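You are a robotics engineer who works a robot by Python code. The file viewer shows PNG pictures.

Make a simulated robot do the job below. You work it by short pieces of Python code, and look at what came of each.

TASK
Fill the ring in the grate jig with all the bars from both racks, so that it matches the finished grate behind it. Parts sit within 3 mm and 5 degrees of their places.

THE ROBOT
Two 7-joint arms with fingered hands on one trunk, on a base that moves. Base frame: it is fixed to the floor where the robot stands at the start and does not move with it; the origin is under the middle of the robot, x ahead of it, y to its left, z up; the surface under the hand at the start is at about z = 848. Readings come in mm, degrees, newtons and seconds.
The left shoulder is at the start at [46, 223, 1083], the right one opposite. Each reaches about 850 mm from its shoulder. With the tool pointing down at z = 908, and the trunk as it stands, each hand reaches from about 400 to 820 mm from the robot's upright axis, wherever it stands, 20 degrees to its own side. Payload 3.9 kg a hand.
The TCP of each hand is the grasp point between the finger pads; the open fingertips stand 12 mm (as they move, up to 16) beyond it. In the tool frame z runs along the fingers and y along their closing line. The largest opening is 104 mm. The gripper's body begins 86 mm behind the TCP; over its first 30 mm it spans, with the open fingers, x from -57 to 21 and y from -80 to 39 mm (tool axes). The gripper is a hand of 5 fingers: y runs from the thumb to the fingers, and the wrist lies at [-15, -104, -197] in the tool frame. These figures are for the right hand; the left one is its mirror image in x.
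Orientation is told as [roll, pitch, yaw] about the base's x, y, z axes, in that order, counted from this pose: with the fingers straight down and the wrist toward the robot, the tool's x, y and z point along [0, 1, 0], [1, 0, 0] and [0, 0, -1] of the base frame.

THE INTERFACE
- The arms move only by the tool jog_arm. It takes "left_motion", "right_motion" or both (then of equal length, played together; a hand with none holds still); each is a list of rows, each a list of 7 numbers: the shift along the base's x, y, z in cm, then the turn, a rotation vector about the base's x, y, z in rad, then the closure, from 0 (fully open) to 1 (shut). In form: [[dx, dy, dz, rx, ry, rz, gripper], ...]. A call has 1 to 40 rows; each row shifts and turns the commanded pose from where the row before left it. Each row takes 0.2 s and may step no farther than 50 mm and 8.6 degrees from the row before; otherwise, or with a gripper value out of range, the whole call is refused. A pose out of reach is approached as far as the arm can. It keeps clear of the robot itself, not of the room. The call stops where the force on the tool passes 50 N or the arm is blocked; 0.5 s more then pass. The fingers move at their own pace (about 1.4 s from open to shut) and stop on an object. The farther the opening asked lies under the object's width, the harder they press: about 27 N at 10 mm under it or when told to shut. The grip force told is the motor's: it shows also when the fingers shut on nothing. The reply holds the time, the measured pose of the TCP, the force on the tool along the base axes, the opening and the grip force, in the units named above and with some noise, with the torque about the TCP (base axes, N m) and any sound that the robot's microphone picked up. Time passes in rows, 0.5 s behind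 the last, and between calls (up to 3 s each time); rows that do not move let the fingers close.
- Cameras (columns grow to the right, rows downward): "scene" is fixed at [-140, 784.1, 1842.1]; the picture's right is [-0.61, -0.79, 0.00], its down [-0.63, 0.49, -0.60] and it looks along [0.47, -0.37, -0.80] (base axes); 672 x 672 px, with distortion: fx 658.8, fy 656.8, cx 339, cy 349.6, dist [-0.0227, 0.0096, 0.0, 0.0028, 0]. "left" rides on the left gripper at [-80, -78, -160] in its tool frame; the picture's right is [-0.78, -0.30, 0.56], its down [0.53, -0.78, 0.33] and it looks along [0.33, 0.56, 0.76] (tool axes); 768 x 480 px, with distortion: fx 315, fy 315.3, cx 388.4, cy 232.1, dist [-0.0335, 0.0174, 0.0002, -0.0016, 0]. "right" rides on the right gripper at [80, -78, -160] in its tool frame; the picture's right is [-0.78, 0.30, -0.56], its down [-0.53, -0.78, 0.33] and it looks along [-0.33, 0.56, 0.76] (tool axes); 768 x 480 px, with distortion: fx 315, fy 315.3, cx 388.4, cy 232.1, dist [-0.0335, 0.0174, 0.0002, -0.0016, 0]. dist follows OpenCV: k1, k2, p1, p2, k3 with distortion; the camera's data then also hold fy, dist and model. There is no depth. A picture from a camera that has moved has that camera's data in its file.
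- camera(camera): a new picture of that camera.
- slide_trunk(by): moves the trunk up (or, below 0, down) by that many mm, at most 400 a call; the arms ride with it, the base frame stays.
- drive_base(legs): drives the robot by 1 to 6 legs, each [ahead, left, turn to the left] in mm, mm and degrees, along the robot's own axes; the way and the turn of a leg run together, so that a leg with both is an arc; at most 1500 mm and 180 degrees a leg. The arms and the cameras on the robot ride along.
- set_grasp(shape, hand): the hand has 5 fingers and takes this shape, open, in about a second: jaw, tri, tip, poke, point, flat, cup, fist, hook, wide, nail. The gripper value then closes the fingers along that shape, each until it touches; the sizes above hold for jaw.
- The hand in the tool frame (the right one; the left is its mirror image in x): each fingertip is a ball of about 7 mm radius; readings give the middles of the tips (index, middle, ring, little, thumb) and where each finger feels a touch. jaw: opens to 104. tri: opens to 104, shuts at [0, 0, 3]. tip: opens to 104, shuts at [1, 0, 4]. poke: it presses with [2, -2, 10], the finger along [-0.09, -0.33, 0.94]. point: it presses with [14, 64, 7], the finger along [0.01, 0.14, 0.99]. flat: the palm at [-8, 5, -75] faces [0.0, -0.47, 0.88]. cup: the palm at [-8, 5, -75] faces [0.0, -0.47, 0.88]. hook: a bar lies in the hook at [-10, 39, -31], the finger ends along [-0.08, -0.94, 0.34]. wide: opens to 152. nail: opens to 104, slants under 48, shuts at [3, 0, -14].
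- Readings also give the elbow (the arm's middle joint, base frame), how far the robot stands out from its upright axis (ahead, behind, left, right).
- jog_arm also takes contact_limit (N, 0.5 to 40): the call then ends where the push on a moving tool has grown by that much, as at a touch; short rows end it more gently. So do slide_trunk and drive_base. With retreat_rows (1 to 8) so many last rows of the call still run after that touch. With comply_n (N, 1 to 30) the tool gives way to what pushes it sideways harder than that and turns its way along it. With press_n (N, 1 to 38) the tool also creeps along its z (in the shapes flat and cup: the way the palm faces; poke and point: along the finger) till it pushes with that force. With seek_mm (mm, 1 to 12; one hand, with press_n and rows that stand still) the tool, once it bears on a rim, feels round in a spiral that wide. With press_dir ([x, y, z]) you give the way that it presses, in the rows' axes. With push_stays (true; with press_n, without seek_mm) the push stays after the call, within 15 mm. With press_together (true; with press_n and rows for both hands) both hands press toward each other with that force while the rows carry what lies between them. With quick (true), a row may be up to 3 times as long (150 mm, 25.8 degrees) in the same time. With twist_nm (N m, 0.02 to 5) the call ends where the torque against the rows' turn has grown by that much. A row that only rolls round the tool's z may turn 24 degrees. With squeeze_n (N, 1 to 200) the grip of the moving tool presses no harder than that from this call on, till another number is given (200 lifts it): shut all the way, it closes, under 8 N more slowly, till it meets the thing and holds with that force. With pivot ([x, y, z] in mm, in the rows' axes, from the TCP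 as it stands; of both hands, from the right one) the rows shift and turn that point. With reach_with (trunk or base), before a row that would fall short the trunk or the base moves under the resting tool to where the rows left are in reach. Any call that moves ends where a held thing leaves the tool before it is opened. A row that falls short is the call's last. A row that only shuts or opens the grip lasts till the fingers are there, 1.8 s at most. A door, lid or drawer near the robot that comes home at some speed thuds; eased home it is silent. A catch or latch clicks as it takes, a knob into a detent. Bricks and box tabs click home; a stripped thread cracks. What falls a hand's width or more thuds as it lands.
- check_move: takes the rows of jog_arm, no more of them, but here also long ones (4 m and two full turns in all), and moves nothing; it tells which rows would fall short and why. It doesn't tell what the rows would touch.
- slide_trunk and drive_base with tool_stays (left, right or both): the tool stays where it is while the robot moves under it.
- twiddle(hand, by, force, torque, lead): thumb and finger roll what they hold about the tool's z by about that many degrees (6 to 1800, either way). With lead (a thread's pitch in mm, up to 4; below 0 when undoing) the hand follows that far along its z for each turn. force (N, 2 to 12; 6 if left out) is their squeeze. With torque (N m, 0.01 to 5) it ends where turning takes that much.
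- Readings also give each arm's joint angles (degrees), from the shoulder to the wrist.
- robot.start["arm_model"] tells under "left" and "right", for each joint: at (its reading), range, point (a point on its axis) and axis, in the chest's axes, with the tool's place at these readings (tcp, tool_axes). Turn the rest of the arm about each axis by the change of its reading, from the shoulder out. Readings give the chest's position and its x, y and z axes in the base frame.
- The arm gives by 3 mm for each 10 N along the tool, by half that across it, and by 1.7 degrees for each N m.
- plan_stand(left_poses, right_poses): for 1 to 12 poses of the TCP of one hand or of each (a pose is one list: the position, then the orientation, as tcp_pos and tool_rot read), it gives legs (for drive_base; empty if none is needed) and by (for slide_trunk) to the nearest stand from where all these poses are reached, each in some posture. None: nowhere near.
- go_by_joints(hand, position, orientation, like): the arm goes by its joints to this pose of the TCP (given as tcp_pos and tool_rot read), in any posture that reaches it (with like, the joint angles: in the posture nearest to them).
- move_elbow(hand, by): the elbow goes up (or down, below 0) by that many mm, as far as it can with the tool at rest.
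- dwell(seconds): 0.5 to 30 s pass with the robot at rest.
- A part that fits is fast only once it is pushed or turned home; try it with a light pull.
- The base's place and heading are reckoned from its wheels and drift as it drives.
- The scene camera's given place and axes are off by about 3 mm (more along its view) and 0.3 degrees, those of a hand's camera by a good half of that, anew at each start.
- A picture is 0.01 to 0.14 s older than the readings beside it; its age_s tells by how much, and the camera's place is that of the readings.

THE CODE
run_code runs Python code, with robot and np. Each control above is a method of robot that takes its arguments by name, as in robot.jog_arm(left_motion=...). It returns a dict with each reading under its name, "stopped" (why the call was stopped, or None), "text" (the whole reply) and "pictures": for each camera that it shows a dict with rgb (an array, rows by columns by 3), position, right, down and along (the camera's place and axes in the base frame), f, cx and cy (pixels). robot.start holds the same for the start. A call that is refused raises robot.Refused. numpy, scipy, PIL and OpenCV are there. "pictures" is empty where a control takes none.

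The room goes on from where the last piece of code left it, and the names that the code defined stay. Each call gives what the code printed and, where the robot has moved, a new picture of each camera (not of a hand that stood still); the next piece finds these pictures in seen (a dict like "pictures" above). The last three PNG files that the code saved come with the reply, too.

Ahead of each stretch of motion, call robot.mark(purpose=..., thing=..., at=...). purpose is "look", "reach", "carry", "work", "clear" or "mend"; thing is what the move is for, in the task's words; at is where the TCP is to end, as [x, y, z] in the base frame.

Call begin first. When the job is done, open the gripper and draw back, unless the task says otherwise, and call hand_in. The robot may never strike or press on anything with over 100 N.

Request:
begin()

```text
The code runs in /workdir/runs/start0.
time: 0.0
left_tcp_pos: [352.1, 421.3, 1177.0]
left_tool_rot: [0.1, 0.0, 0.1]
left_contact_force: [-0.1, 0.3, -0.2]
left_torque: [0.02, 0.0, 0.0]
left_finger_gap: 103.7
left_grip_force: 0.0
left_shape: jaw
left_fingertips: [[-6.7, 58.9, 3.4], [10.9, 58.5, 5.1], [28.2, 60.3, -0.3], [42.7, 57.5, -19.0], [0.2, -59.3, 2.3]]
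left_joint angles: [22.8, 105.9, 30.5, 105.7, 106.4, -93.8, 23.2]
left_elbow: [36.6, 535.9, 1182.3]
right_tcp_pos: [304.6, 53.2, 1123.7]
right_tool_rot: [-0.1, 1.3, -1.6]
right_contact_force: [0.2, -0.4, 0.1]
right_torque: [0.01, 0.01, -0.02]
right_finger_gap: 103.8
right_grip_force: 0.0
right_shape: jaw
right_fingertips: [[6.1, 58.4, 3.6], [-10.2, 59.5, 3.9], [-28.0, 59.1, 0.7], [-42.9, 57.3, -19.2], [-0.1, -59.5, 1.9]]
right_joint angles: [127.5, 4.4, -65.6, 111.3, 94.0, -115.2, 108.0]
right_elbow: [325.4, -230.1, 1256.1]
trunk travel left (down, up): [-204.0, 187.0]
robot x, y, heading: [0.2, -0.4, -0.3]
stands out: [429.0, 414.0, 610.0, 299.0]
chest position: [6.6, 3.4, 1088.1]
chest axes: [[0.9921, -0.0003, -0.1257], [0.0, 1.0, -0.0023], [0.1257, 0.0022, 0.9921]]
at 0 s; pictures: scene, right, left
```

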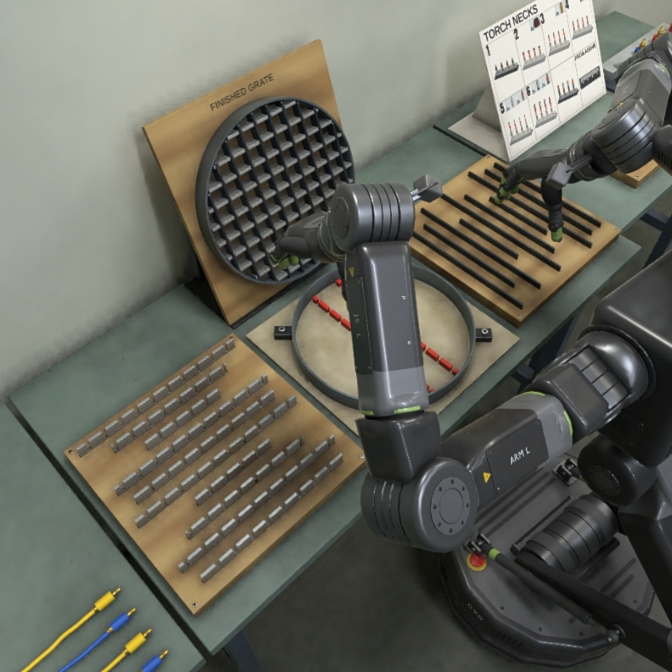

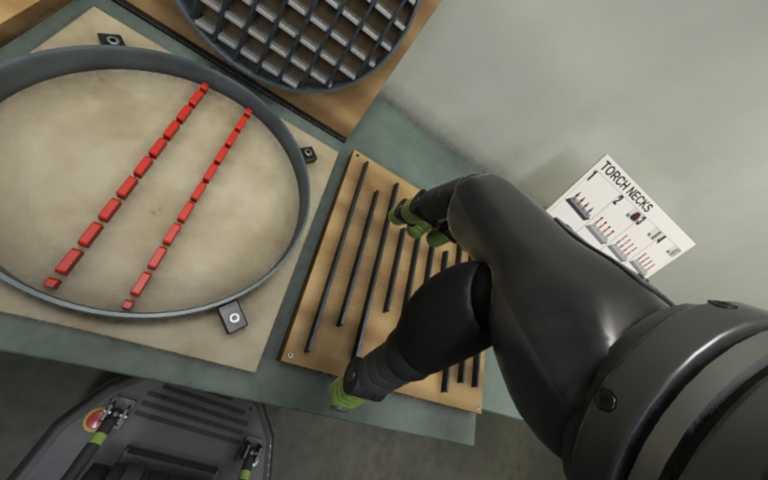

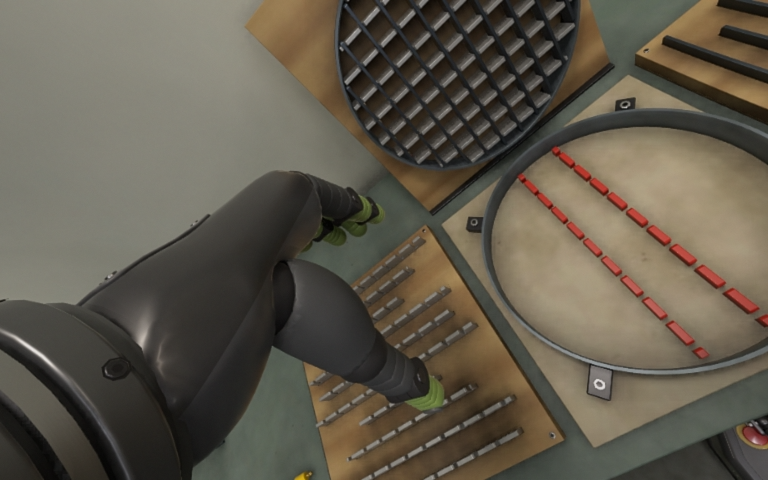

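```python
import numpy as np, cv2, json
from PIL import Image
S=robot.start
print(S.keys())
for k,p in S['pictures'].items():
    print(k,{kk:(vv if kk!='rgb' else vv.shape) for kk,vv in p.items()})
print(S['arm_model'])
def save(img,name,box=None,sc=1):
    im=Image.fromarray(np.asarray(img,dtype=np.uint8))
    if box: im=im.crop(box)
    if sc!=1: im=im.resize((int(im.width*sc),int(im.height*sc)),Image.BICUBIC)
    im.save(name)
P0=S['pictures']
save(P0['scene']['rgb'],'a.png',(50,310,380,630),4)
save(P0['scene']['rgb'],'b.png',(390,140,640,340),5)
save(P0['scene']['rgb'],'c.png',(130,30,390,330),4)
```

```text
dict_keys(['stopped', 'text', 'time', 'left_tcp_pos', 'left_tool_rot', 'left_contact_force', 'left_torque', 'left_finger_gap', 'left_grip_force', 'left_shape', 'left_fingertips', 'left_joint angles', 'left_elbow', 'right_tcp_pos', 'right_tool_rot', 'right_contact_force', 'right_torque', 'right_finger_gap', 'right_grip_force', 'right_shape', 'right_fingertips', 'right_joint angles', 'right_elbow', 'trunk travel left (down, up)', 'robot x, y, heading', 'stands out', 'chest position', 'chest axes', 'pictures', 'arm_model'])
scene {'position': array([-140. ,  784.1, 1842.1]), 'right': array([-0.6124, -0.7906,  0.    ]), 'down': array([-0.6346,  0.4916, -0.5963]), 'along': array([ 0.4714, -0.3652, -0.8027]), 'f': 658.8, 'cx': 339.0, 'cy': 349.6, 'fy': 656.8, 'dist': array([-0.0227,  0.0096,  0.    ,  0.0028,  0.    ]), 'model': 'radial', 'age_s': 0.083, 'rgb': (672, 672, 3)}
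right {'position': array([ 232.6,  136.3, 1284.8]), 'right': array([ 0.2871, -0.7843,  0.5499]), 'down': array([-0.7993, -0.5125, -0.3138]), 'along': array([ 0.528 , -0.3494, -0.774 ]), 'f': 315.0, 'cx': 388.4, 'cy': 232.1, 'fy': 315.3, 'dist': array([-0.0335,  0.0174,  0.0002, -0.0016,  0.    ]), 'model': 'radial', 'age_s': 0.072, 'rgb': (480, 768, 3)}
left {'position': array([ 274.7,  343.4, 1336.2]), 'right': array([-0.2962, -0.7765, -0.5562]), 'down': array([-0.7754,  0.5355, -0.3345]), 'along': array([ 0.5576,  0.3322, -0.7607]), 'f': 315.0, 'cx': 388.4, 'cy': 232.1, 'fy': 315.3, 'dist': array([-0.0335,  0.0174,  0.0002, -0.0016,  0.    ]), 'model': 'radial', 'age_s': 0.087, 'rgb': (480, 768, 3)}
{'left': {'at': [22.77, 105.86, 30.5, 105.66, 106.38, -93.8, 23.17], 'range': [[-66.0, 170.0], [-23.0, 147.0], [-147.0, 147.0], [2.0, 144.0], [-164.0, 164.0], [-115.0, 115.0], [-172.0, 172.0]], 'point': [[39.6, 151.1, 0.9], [39.6, 220.6, 1.1], [29.1, 315.1, 26.1], [16.9, 532.7, 100.0], [77.3, 512.3, 175.5], [203.0, 431.2, 316.6], [241.4, 431.3, 277.1]], 'axis': [[0.0003, -1.0, -0.0022], [0.9219, -0.0006, 0.3873], [0.1062, -0.9613, -0.2542], [0.7889, 0.237, -0.5669], [-0.6115, 0.3946, -0.6859], [-0.2811, -0.9186, -0.2778], [-0.6975, -0.0032, 0.7166]], 'slides': [False, False, False, False, False, False, False], 'tcp': [331.5, 416.9, 134.0], 'tool_axes': [[-0.0009, 1.0, 0.0037], [0.9921, 0.0004, 0.1258], [0.1258, 0.0037, -0.992]]}, 'right': {'at': [127.49, 4.38, -65.6, 111.31, 94.03, -115.2, 108.03], 'range': [[-66.0, 170.0], [-23.0, 147.0], [-147.0, 147.0], [2.0, 144.0], [-164.0, 164.0], [-115.0, 115.0], [-172.0, 172.0]], 'point': [[39.7, -156.0, 0.2], [39.7, -225.5, 0.1], [117.4, -233.1, 59.7], [294.9, -232.8, 206.3], [262.7, -143.1, 232.6], [165.9, 36.5, 258.5], [203.4, 35.7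, 218.2]], 'axis': [[0.0003, -1.0, -0.0022], [0.6088, 0.002, -0.7933], [0.791, -0.0775, 0.6069], [-0.5794, -0.4137, 0.7023], [-0.4706, 0.8733, 0.1262], [0.7046, 0.2858, 0.6496], [0.681, -0.0148, -0.7322]], 'slides': [False, False, False, False, False, False, False], 'tcp': [290.6, 49.1, 73.2], 'tool_axes': [[0.0282, 0.9996, 0.0061], [0.9942, -0.0287, 0.1033], [0.1035, 0.0031, -0.9946]]}}
at 0 s; pictures: a.png, b.png, c.png
```

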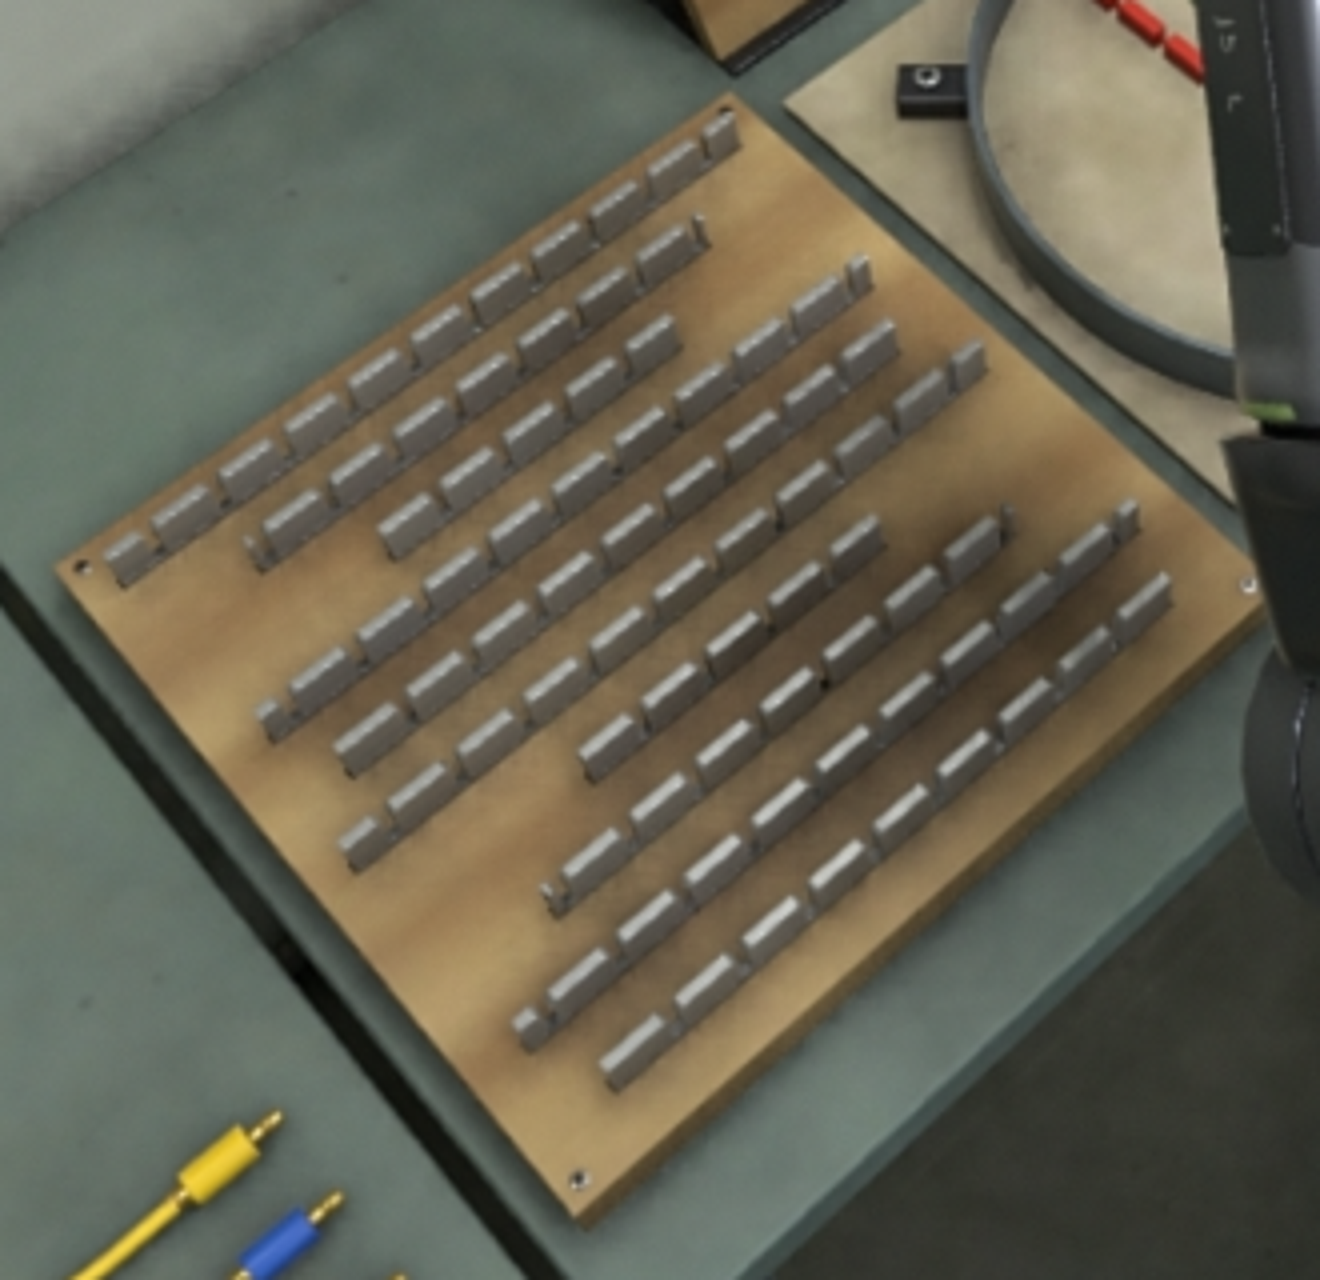

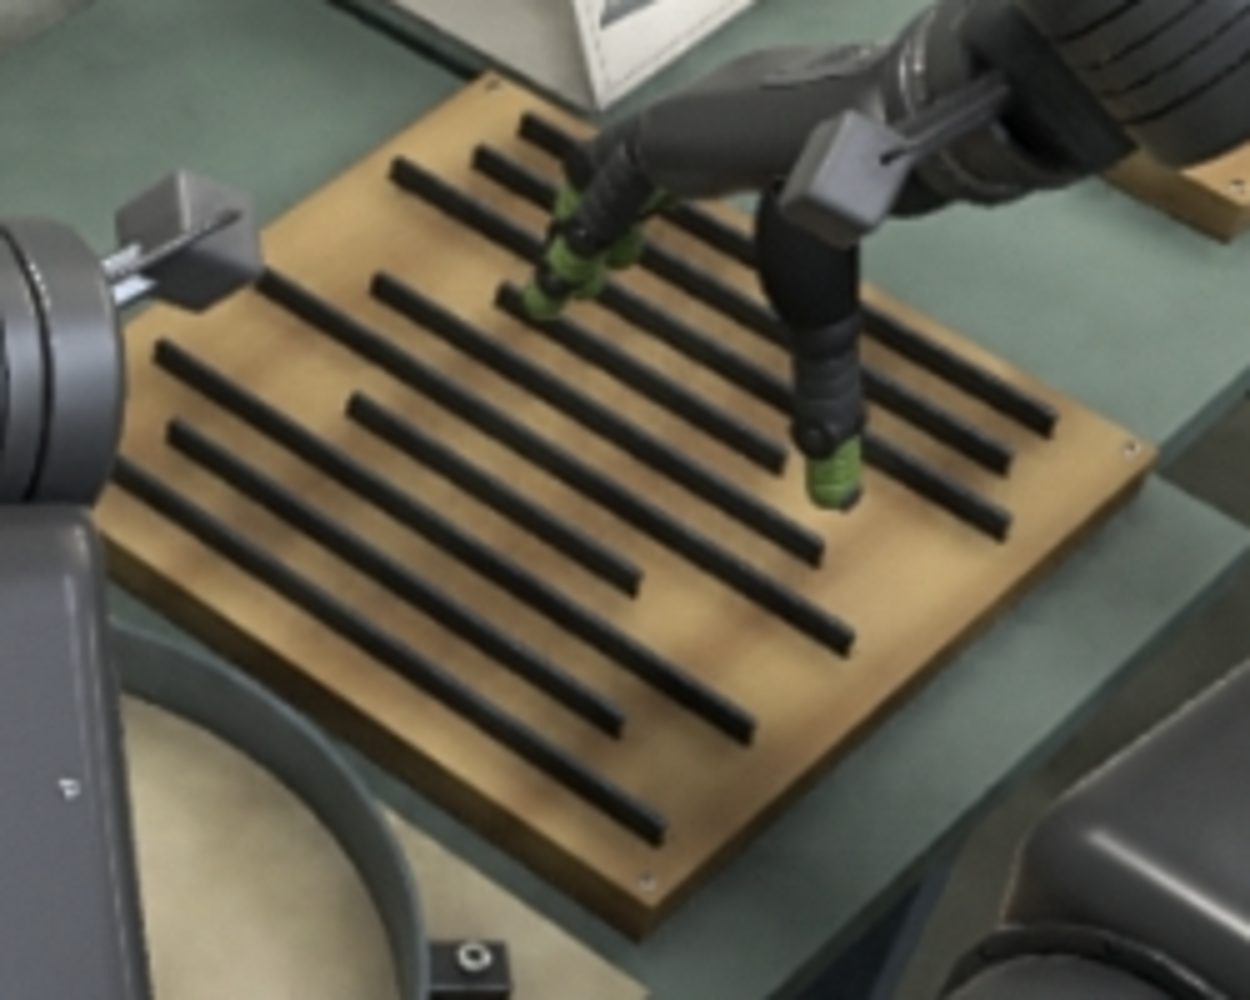

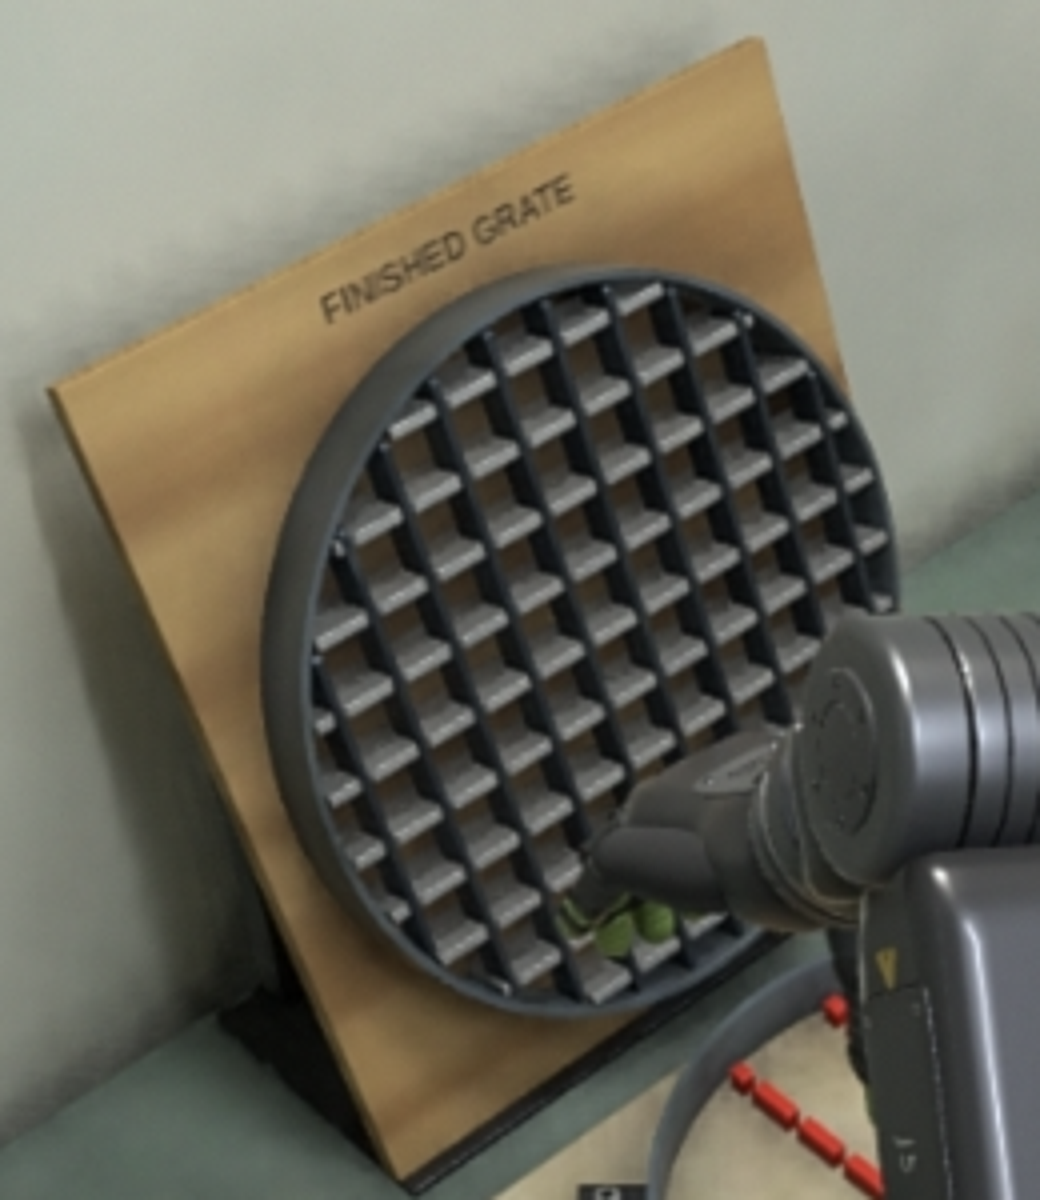

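```python
def snap(cam,n=6):
    ims=[];ps=[]
    for i in range(n):
        r=robot.camera(camera=cam)
        p=r['pictures'][cam]; ims.append(p['rgb'].astype(float)); ps.append(p)
    p=dict(ps[-1]); p['rgb']=np.mean(ims,0)
    for k in ('position','right','down','along'):
        p[k]=np.mean([q[k] for q in ps],0)
    return p
def RT(p):
    R=np.array([p['right'],p['down'],p['along']],float)
    U,s,Vt=np.linalg.svd(R); return U@Vt, np.array(p['position'],float)
def KM(p): return np.array([[p['f'],0,p['cx']],[0,p['fy'],p['cy']],[0,0,1.]])
def proj(p,X):
    R,t=RT(p); X=np.asarray(X,float); sh=X.shape[:-1]
    c=(X.reshape(-1,3)-t)@R.T
    x=c[:,0]/c[:,2]; y=c[:,1]/c[:,2]; k1,k2,p1,p2,k3=p['dist']; r2=x*x+y*y
    f=1+k1*r2+k2*r2*r2+k3*r2**3
    xd=x*f+2*p1*x*y+p2*(r2+2*x*x); yd=y*f+p1*(r2+2*y*y)+2*p2*x*y
    return np.stack([xd*p['f']+p['cx'],yd*p['fy']+p['cy']],-1).reshape(sh+(2,))
def ray(p,uv):
    R,t=RT(p)
    n=cv2.undistortPointsIter(np.array(uv,float).reshape(-1,1,2),KM(p),np.array(p['dist'],float),None,None,(3,50,1e-9)).reshape(-1,2)
    d=np.c_[n,np.ones(len(n))]@R
    return t,d/np.linalg.norm(d,axis=1)[:,None]
def onz(p,uv,z):
    t,d=ray(p,uv); return t+d*((z-t[2])/d[:,2])[:,None]
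def tri(obs):
    A=np.zeros((3,3));b=np.zeros(3);L=[]
    for p,uv in obs:
        t,d=ray(p,uv);d=d[0];M=np.eye(3)-np.outer(d,d);A+=M;b+=M@t;L.append((t,M))
    X=np.linalg.solve(A,b)
    return X,[float(np.linalg.norm(M@(X-t))) for t,M in L]
def ortho(p,z,xr,yr,s=3):
    # up = +x, left = +y
    xs=xr[1]-np.arange(int((xr[1]-xr[0])*s))/s; ys=yr[1]-np.arange(int((yr[1]-yr[0])*s))/s
    X,Y=np.meshgrid(xs,ys,indexing='ij'); W=np.stack([X,Y,np.full_like(X,z)],-1)
    uv=proj(p,W).astype(np.float32)
    return np.clip(cv2.remap(np.asarray(p['rgb'],np.float32),uv[...,0],uv[...,1],cv2.INTER_CUBIC),0,255).astype(np.uint8)
A0={c:snap(c,8) for c in ('scene','left','right')}
save(A0['right']['rgb'],'a.png',(0,0,384,400),3.4)
save(A0['left']['rgb'],'b.png',(400,60,768,460),3.4)
save(A0['left']['rgb'],'c.png',(280,200,600,480),4)
print(robot.camera(camera='left')['text'])
```

```text
taken
at 0 s; pictures: a.png, b.png, c.png
```

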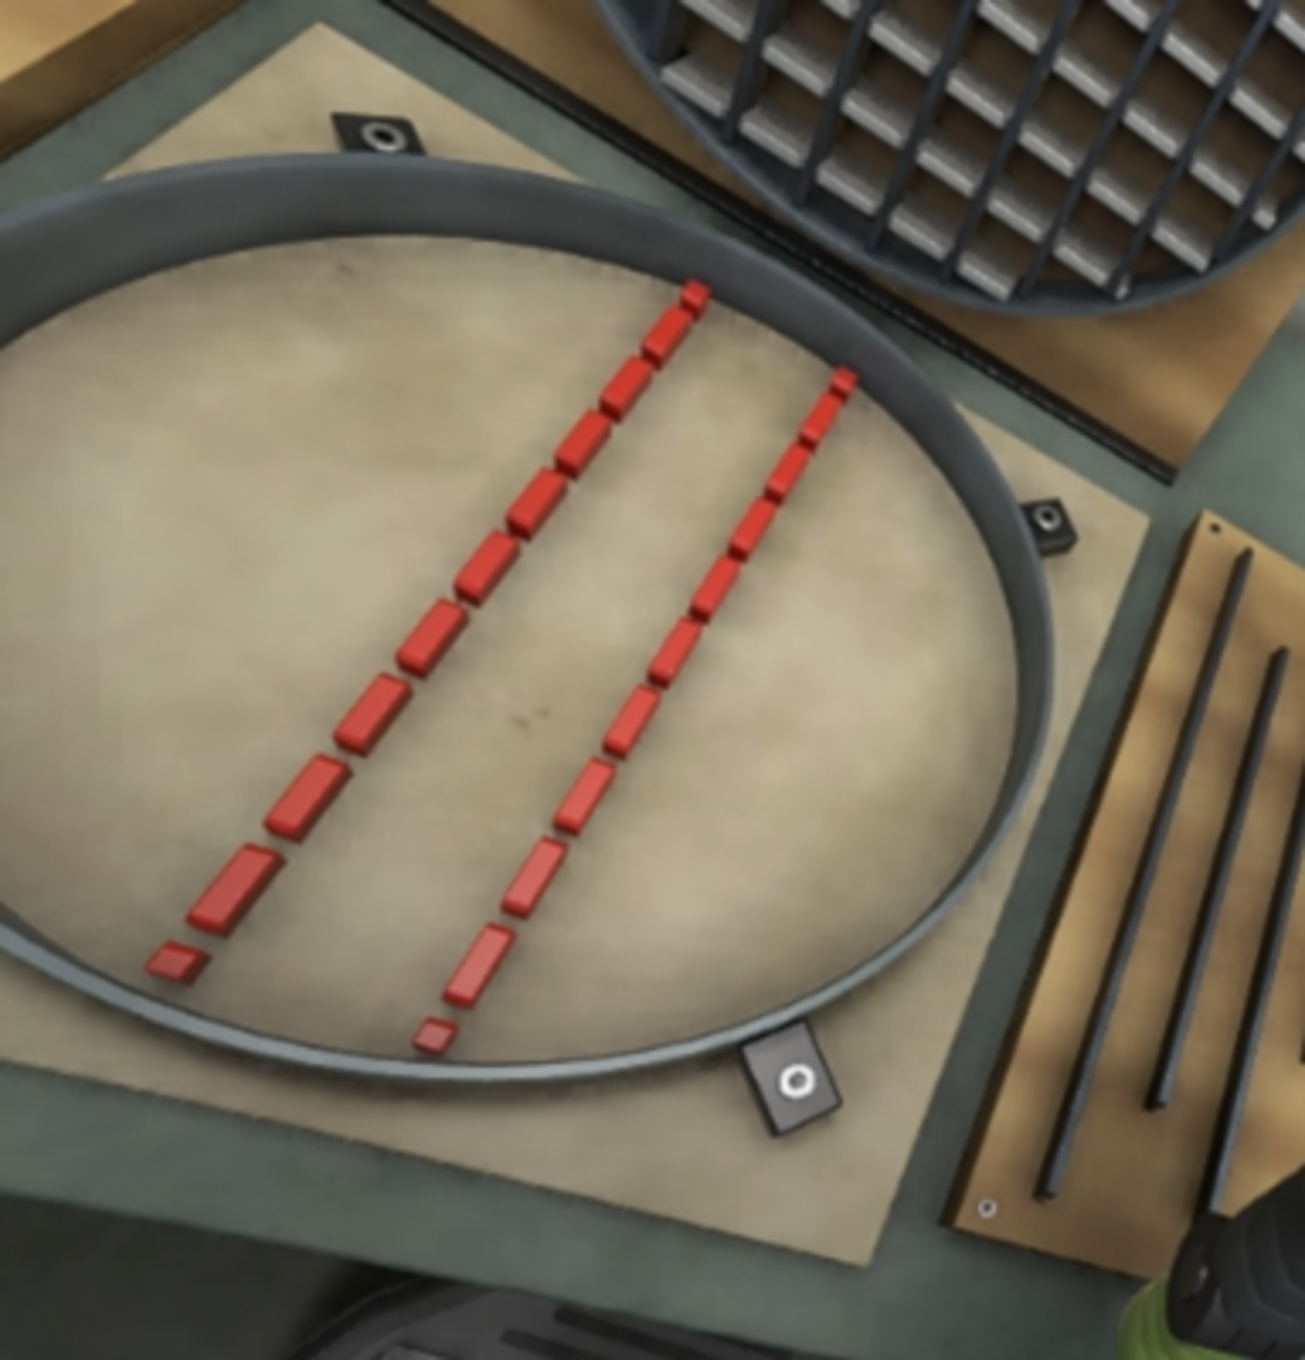

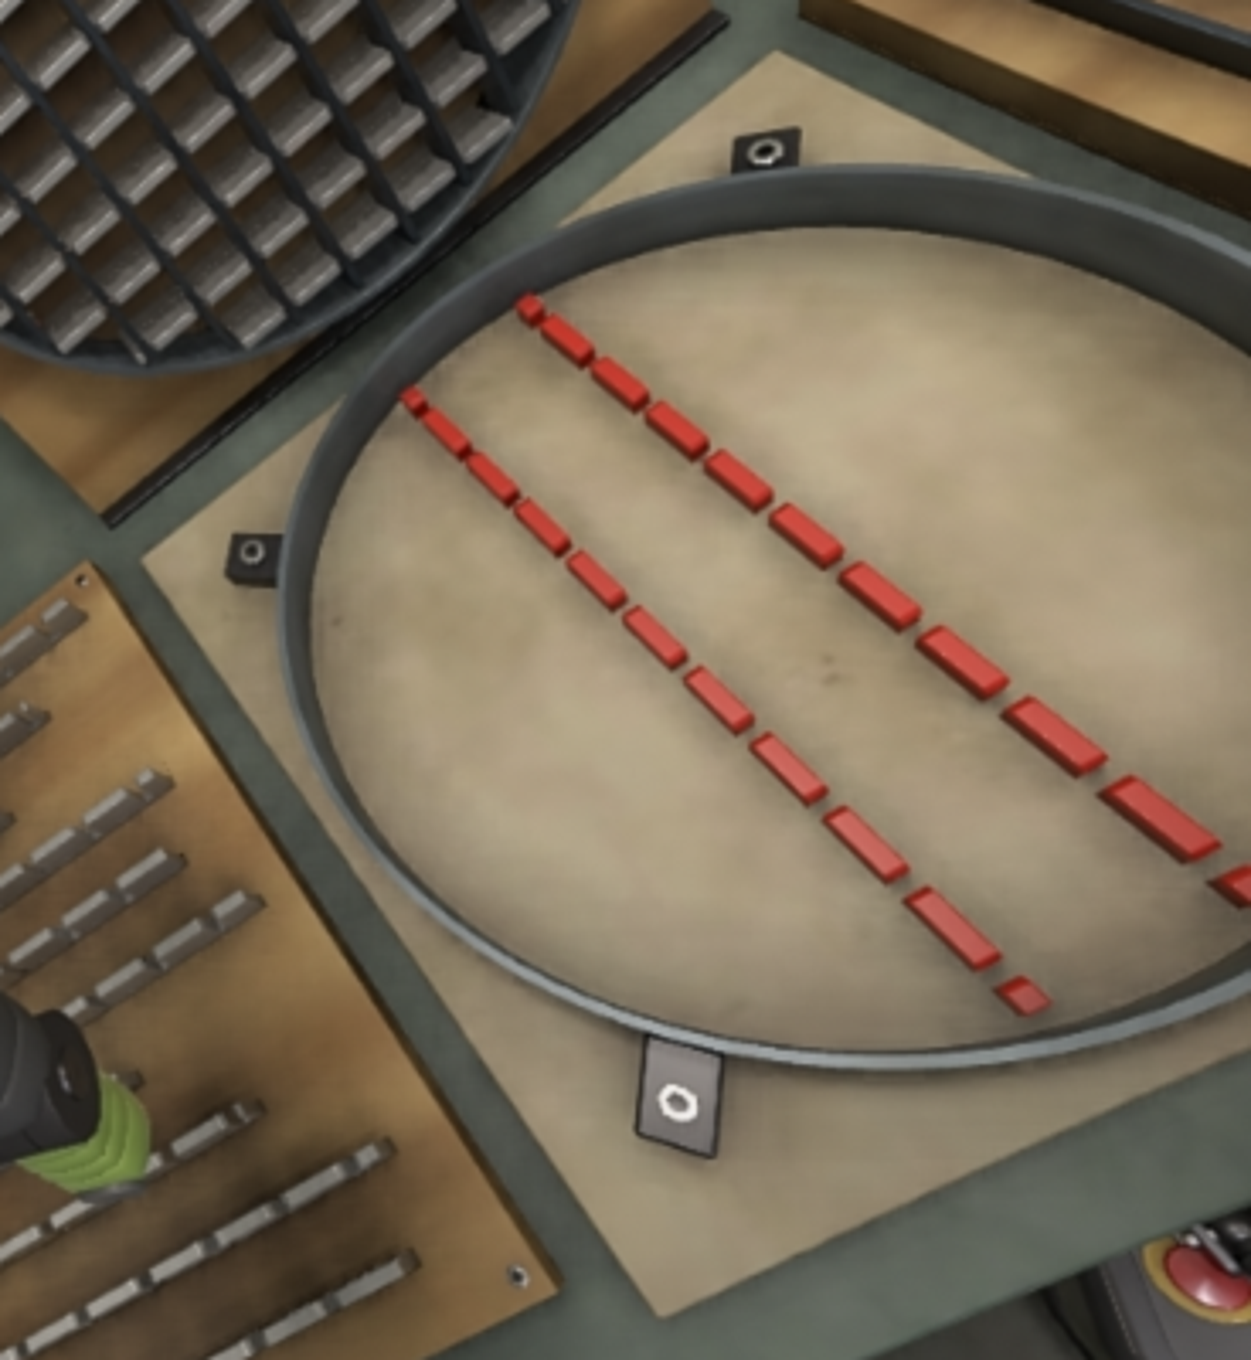

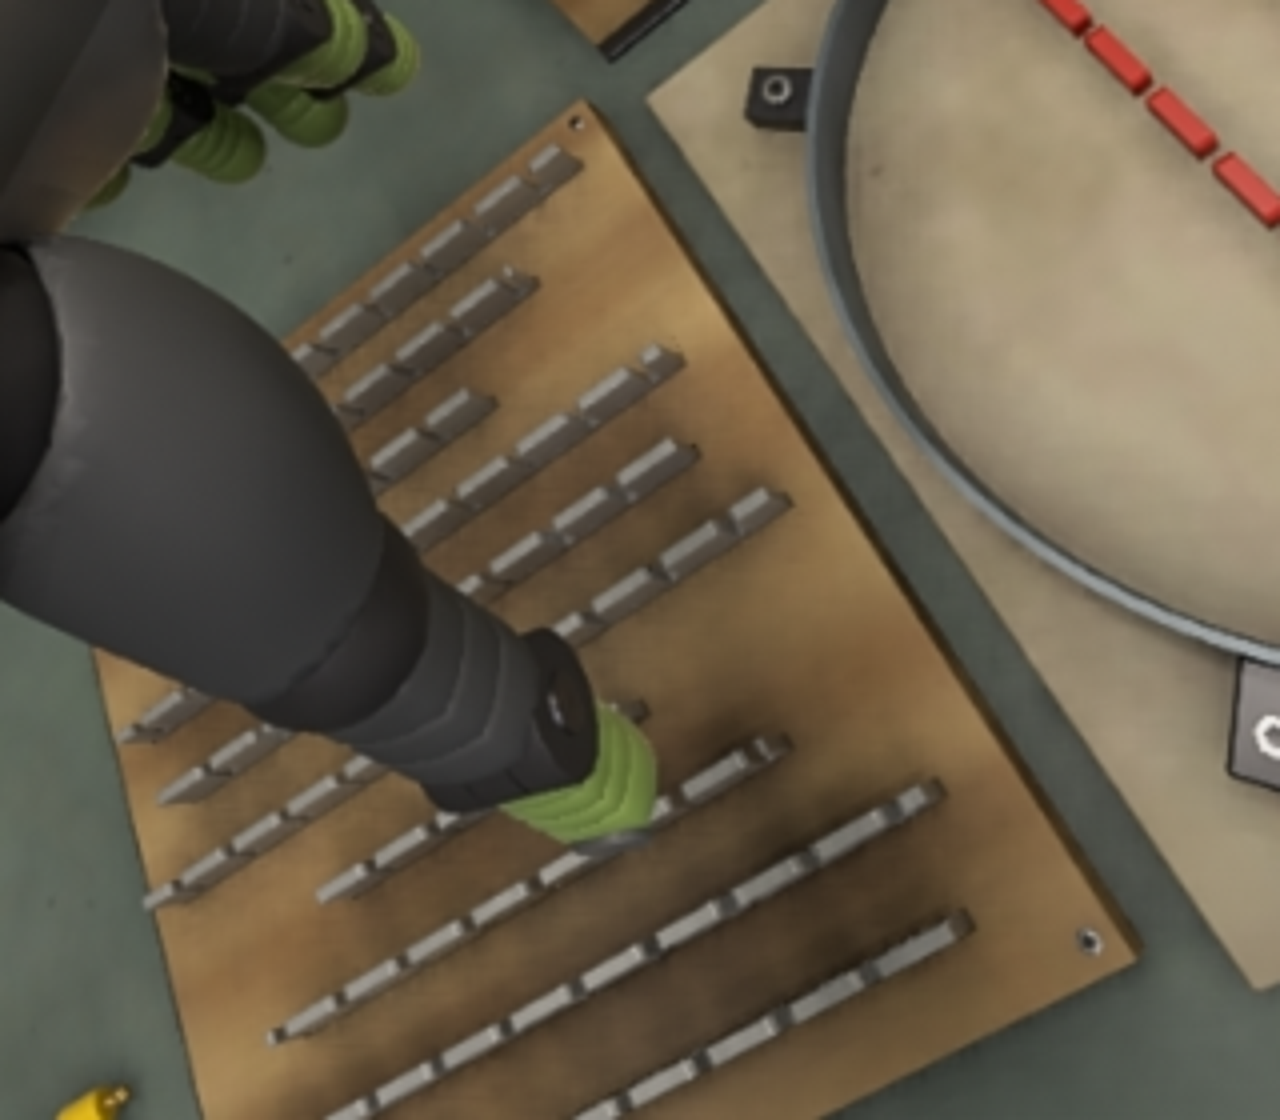

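```python
def U(X,Y,x0,y0,sc): return (x0+(X+.5)/sc-.5, y0+(Y+.5)/sc-.5)
R_=lambda X,Y:(A0['right'],U(X,Y,0,0,3.4))
L_=lambda X,Y:(A0['left'],U(X,Y,400,60,3.4))
L2=lambda X,Y:(A0['left'],U(X,Y,280,200,4))
Sa=lambda X,Y:(A0['scene'],U(X,Y,50,310,4))
Sb=lambda X,Y:(A0['scene'],U(X,Y,390,140,5))
F={'bolt FL':[R_(383,135),L_(252,552),Sa(928,76)],
'bolt FR':[R_(1047,517),L_(765,151),],
'bolt NR':[R_(797,1080),Sb(474,957)],
'plate FL':[R_(320,22),L_(142,558),Sa(783,103)],
'plate FR':[R_(1150,517),L_(777,51)],
'Lrack screw FR':[L2(576,123),Sa(725,111)],
'Lrack screw NR':[L2(1089,941),Sa(1248,584)],
'Rrack screw NL':[R_(987,1208),Sb(647,881)],
'comb L far':[R_(694,292),L_(412,397)],
'comb R far':[R_(844,377),L_(529,304)],
'comb L near':[R_(174,961),L_(1023,995)],
}
for k,o in F.items():
    X,e=tri(o);print(k,X.round(1),np.round(e,1))
save(ortho(A0['scene'],880,(200,650),(380,850),2.6),'a.png')
save(ortho(A0['left'],856,(200,650),(0,470),2.6),'b.png')
save(ortho(A0['right'],880,(200,650),(-380,90),2.6),'c.png')
```

```text
bolt FL [535.8 396.8 867.3] [1.9 0.6 1.9]
bolt FR [565.3 127.5 865.8] [1.8 1.8]
bolt NR [296.1  99.7 871.3] [1.8 1.8]
plate FL [581.3 452.  844.2] [2.1 0.7 1.5]
plate FR [618.8  84.  846.7] [1.4 1.4]
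Lrack screw FR [579.1 482.7 865.4] [1.1 1.1]
Lrack screw NR [236.5 444.1 867.2] [1. 1.]
Rrack screw NL [282.5  19.5 870.1] [2. 2.]
comb L far [565.1 296.6 856. ] [1.6 1.6]
comb R far [571.4 232.1 858. ] [1.5 1.5]
comb L near [260.  262.4 855.4] [0.5 0.5]
at 0 s; pictures: a.png, b.png, c.png
```

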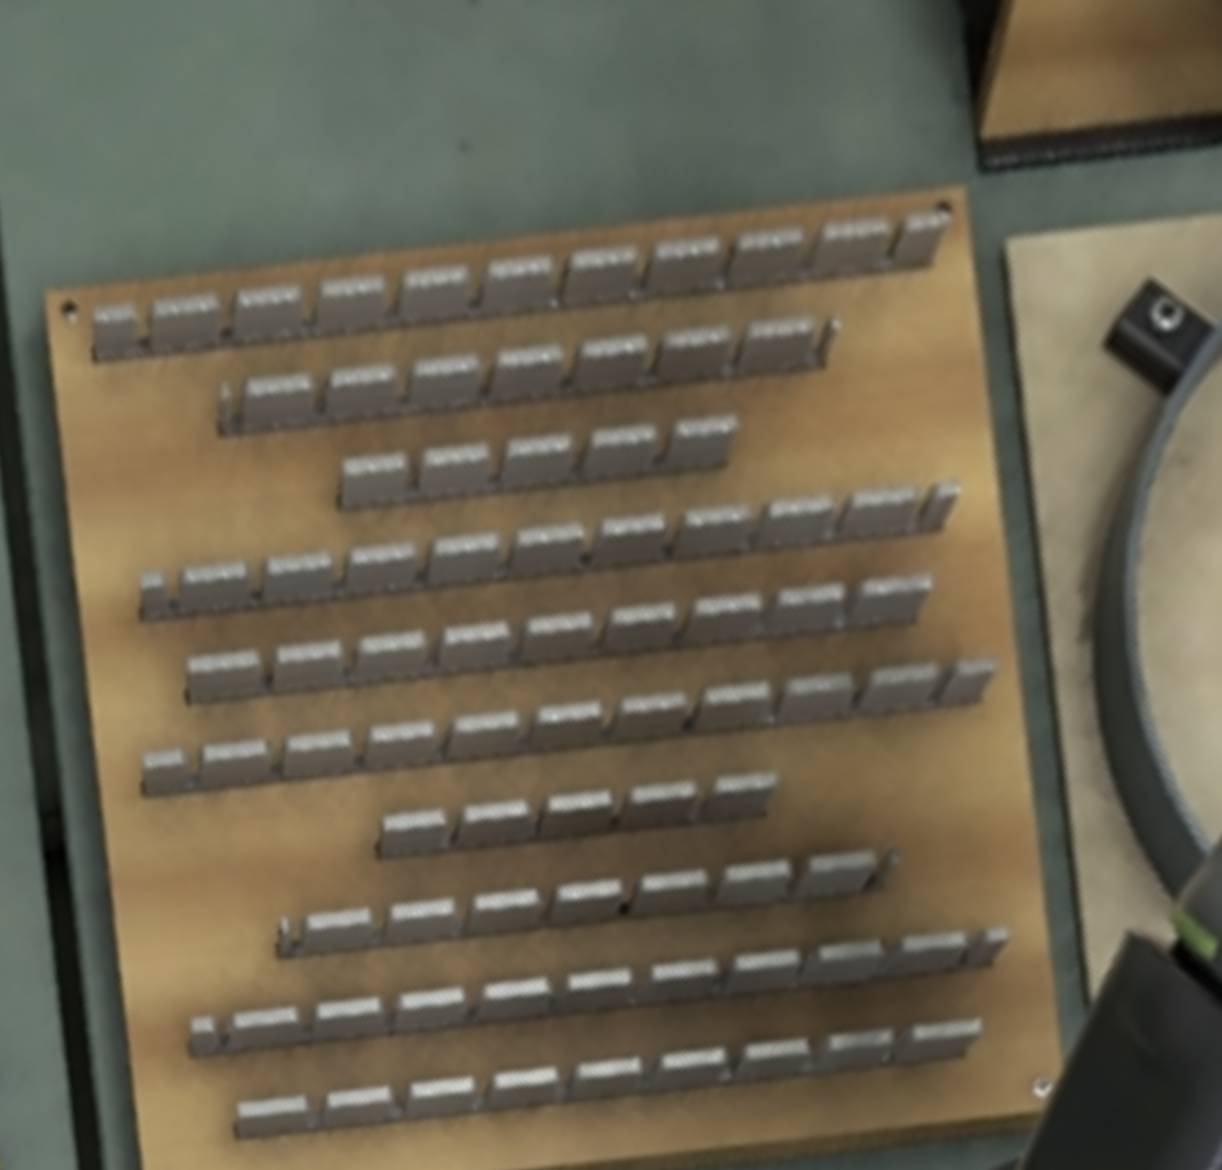

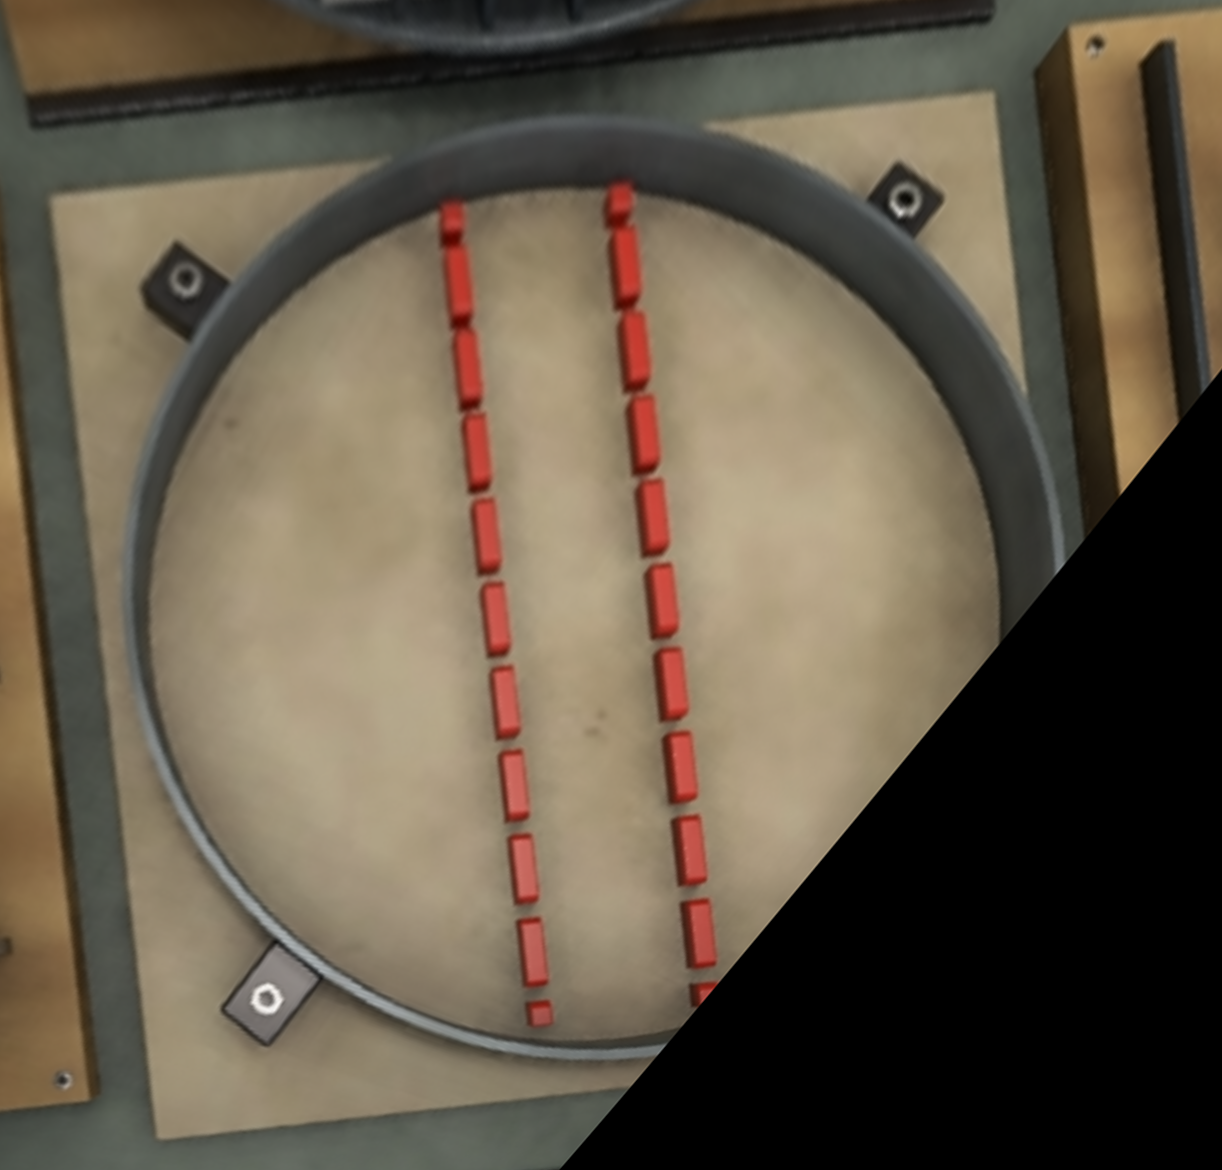

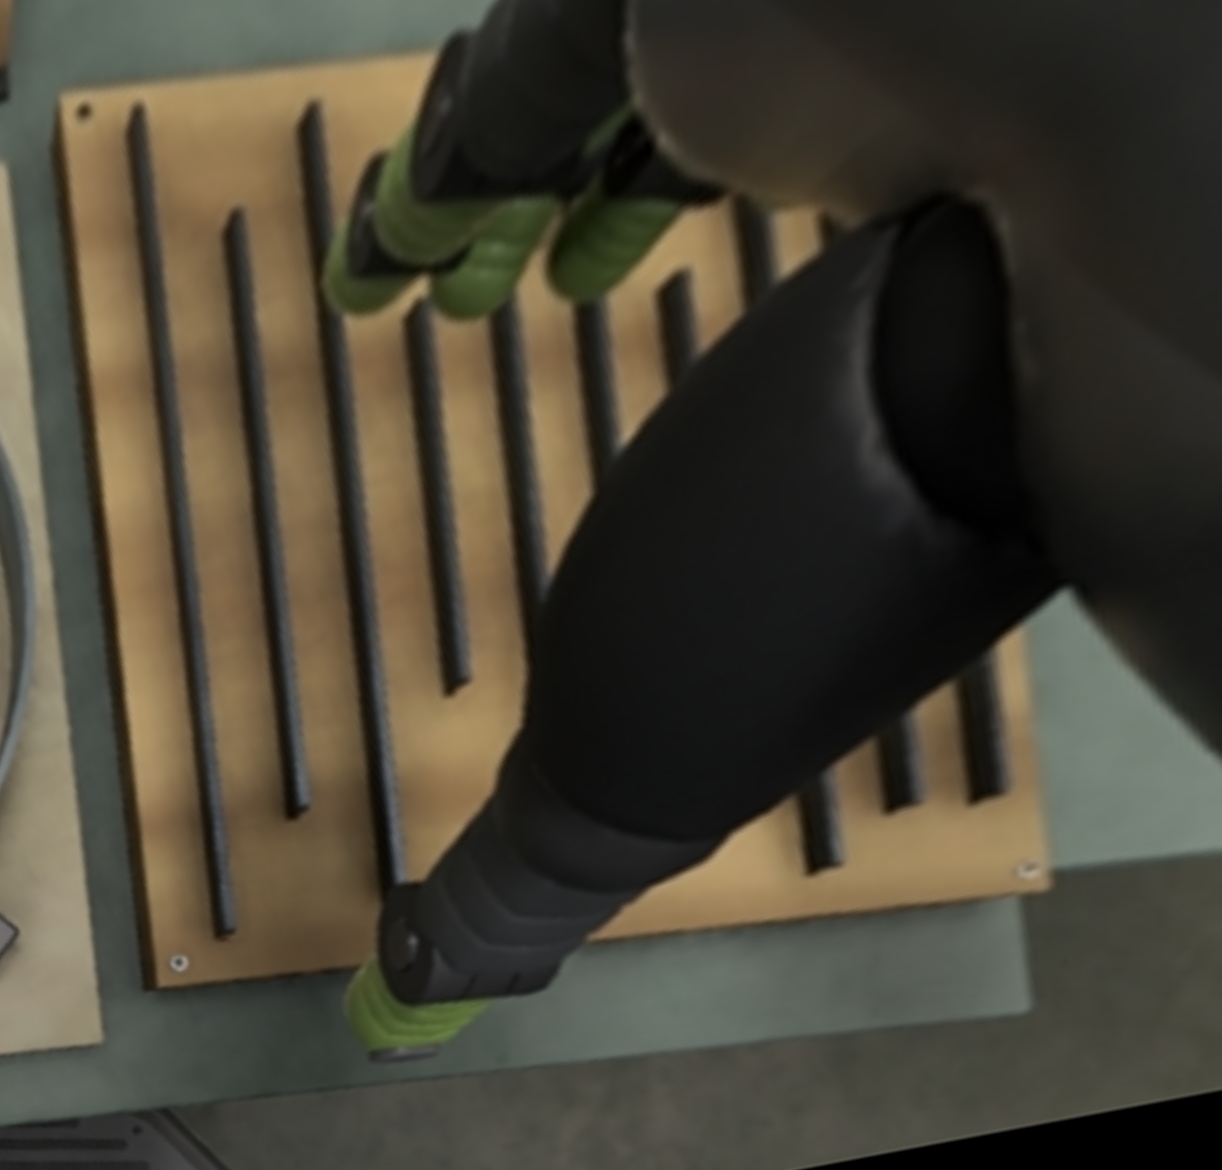

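```python
import os,sys
print(os.cpu_count(), sys.version)
try:
    import numba; print('numba')
except Exception as e: print(e)
save(A0['left']['rgb'],'a.png',(325,0,595,180),5)
save(A0['left']['rgb'],'b.png',(660,280,768,390),11)
save(A0['right']['rgb'],'c.png',(30,210,170,325),10)
r=robot.camera(camera='left'); print(r.keys())
ps=np.array([robot.camera(camera='left')['pictures']['left']['position'] for i in range(6)]);print(ps)
ps=np.array([robot.camera(camera='left')['pictures']['left']['along'] for i in range(6)]);print(ps)
```

```text
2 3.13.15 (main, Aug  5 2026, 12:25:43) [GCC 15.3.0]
No module named 'numba'
dict_keys(['stopped', 'text', 'taken', 'pictures'])
[[ 274.7  343.4 1336.2]
 [ 274.7  343.4 1336.2]
 [ 274.7  343.4 1336.2]
 [ 274.7  343.4 1336.2]
 [ 274.7  343.4 1336.2]
 [ 274.7  343.4 1336.2]]
[[ 0.5576  0.3322 -0.7607]
 [ 0.5576  0.3322 -0.7607]
 [ 0.5576  0.3322 -0.7607]
 [ 0.5576  0.3322 -0.7607]
 [ 0.5576  0.3322 -0.7607]
 [ 0.5576  0.3322 -0.7607]]
at 0 s; pictures: a.png, b.png, c.png
```

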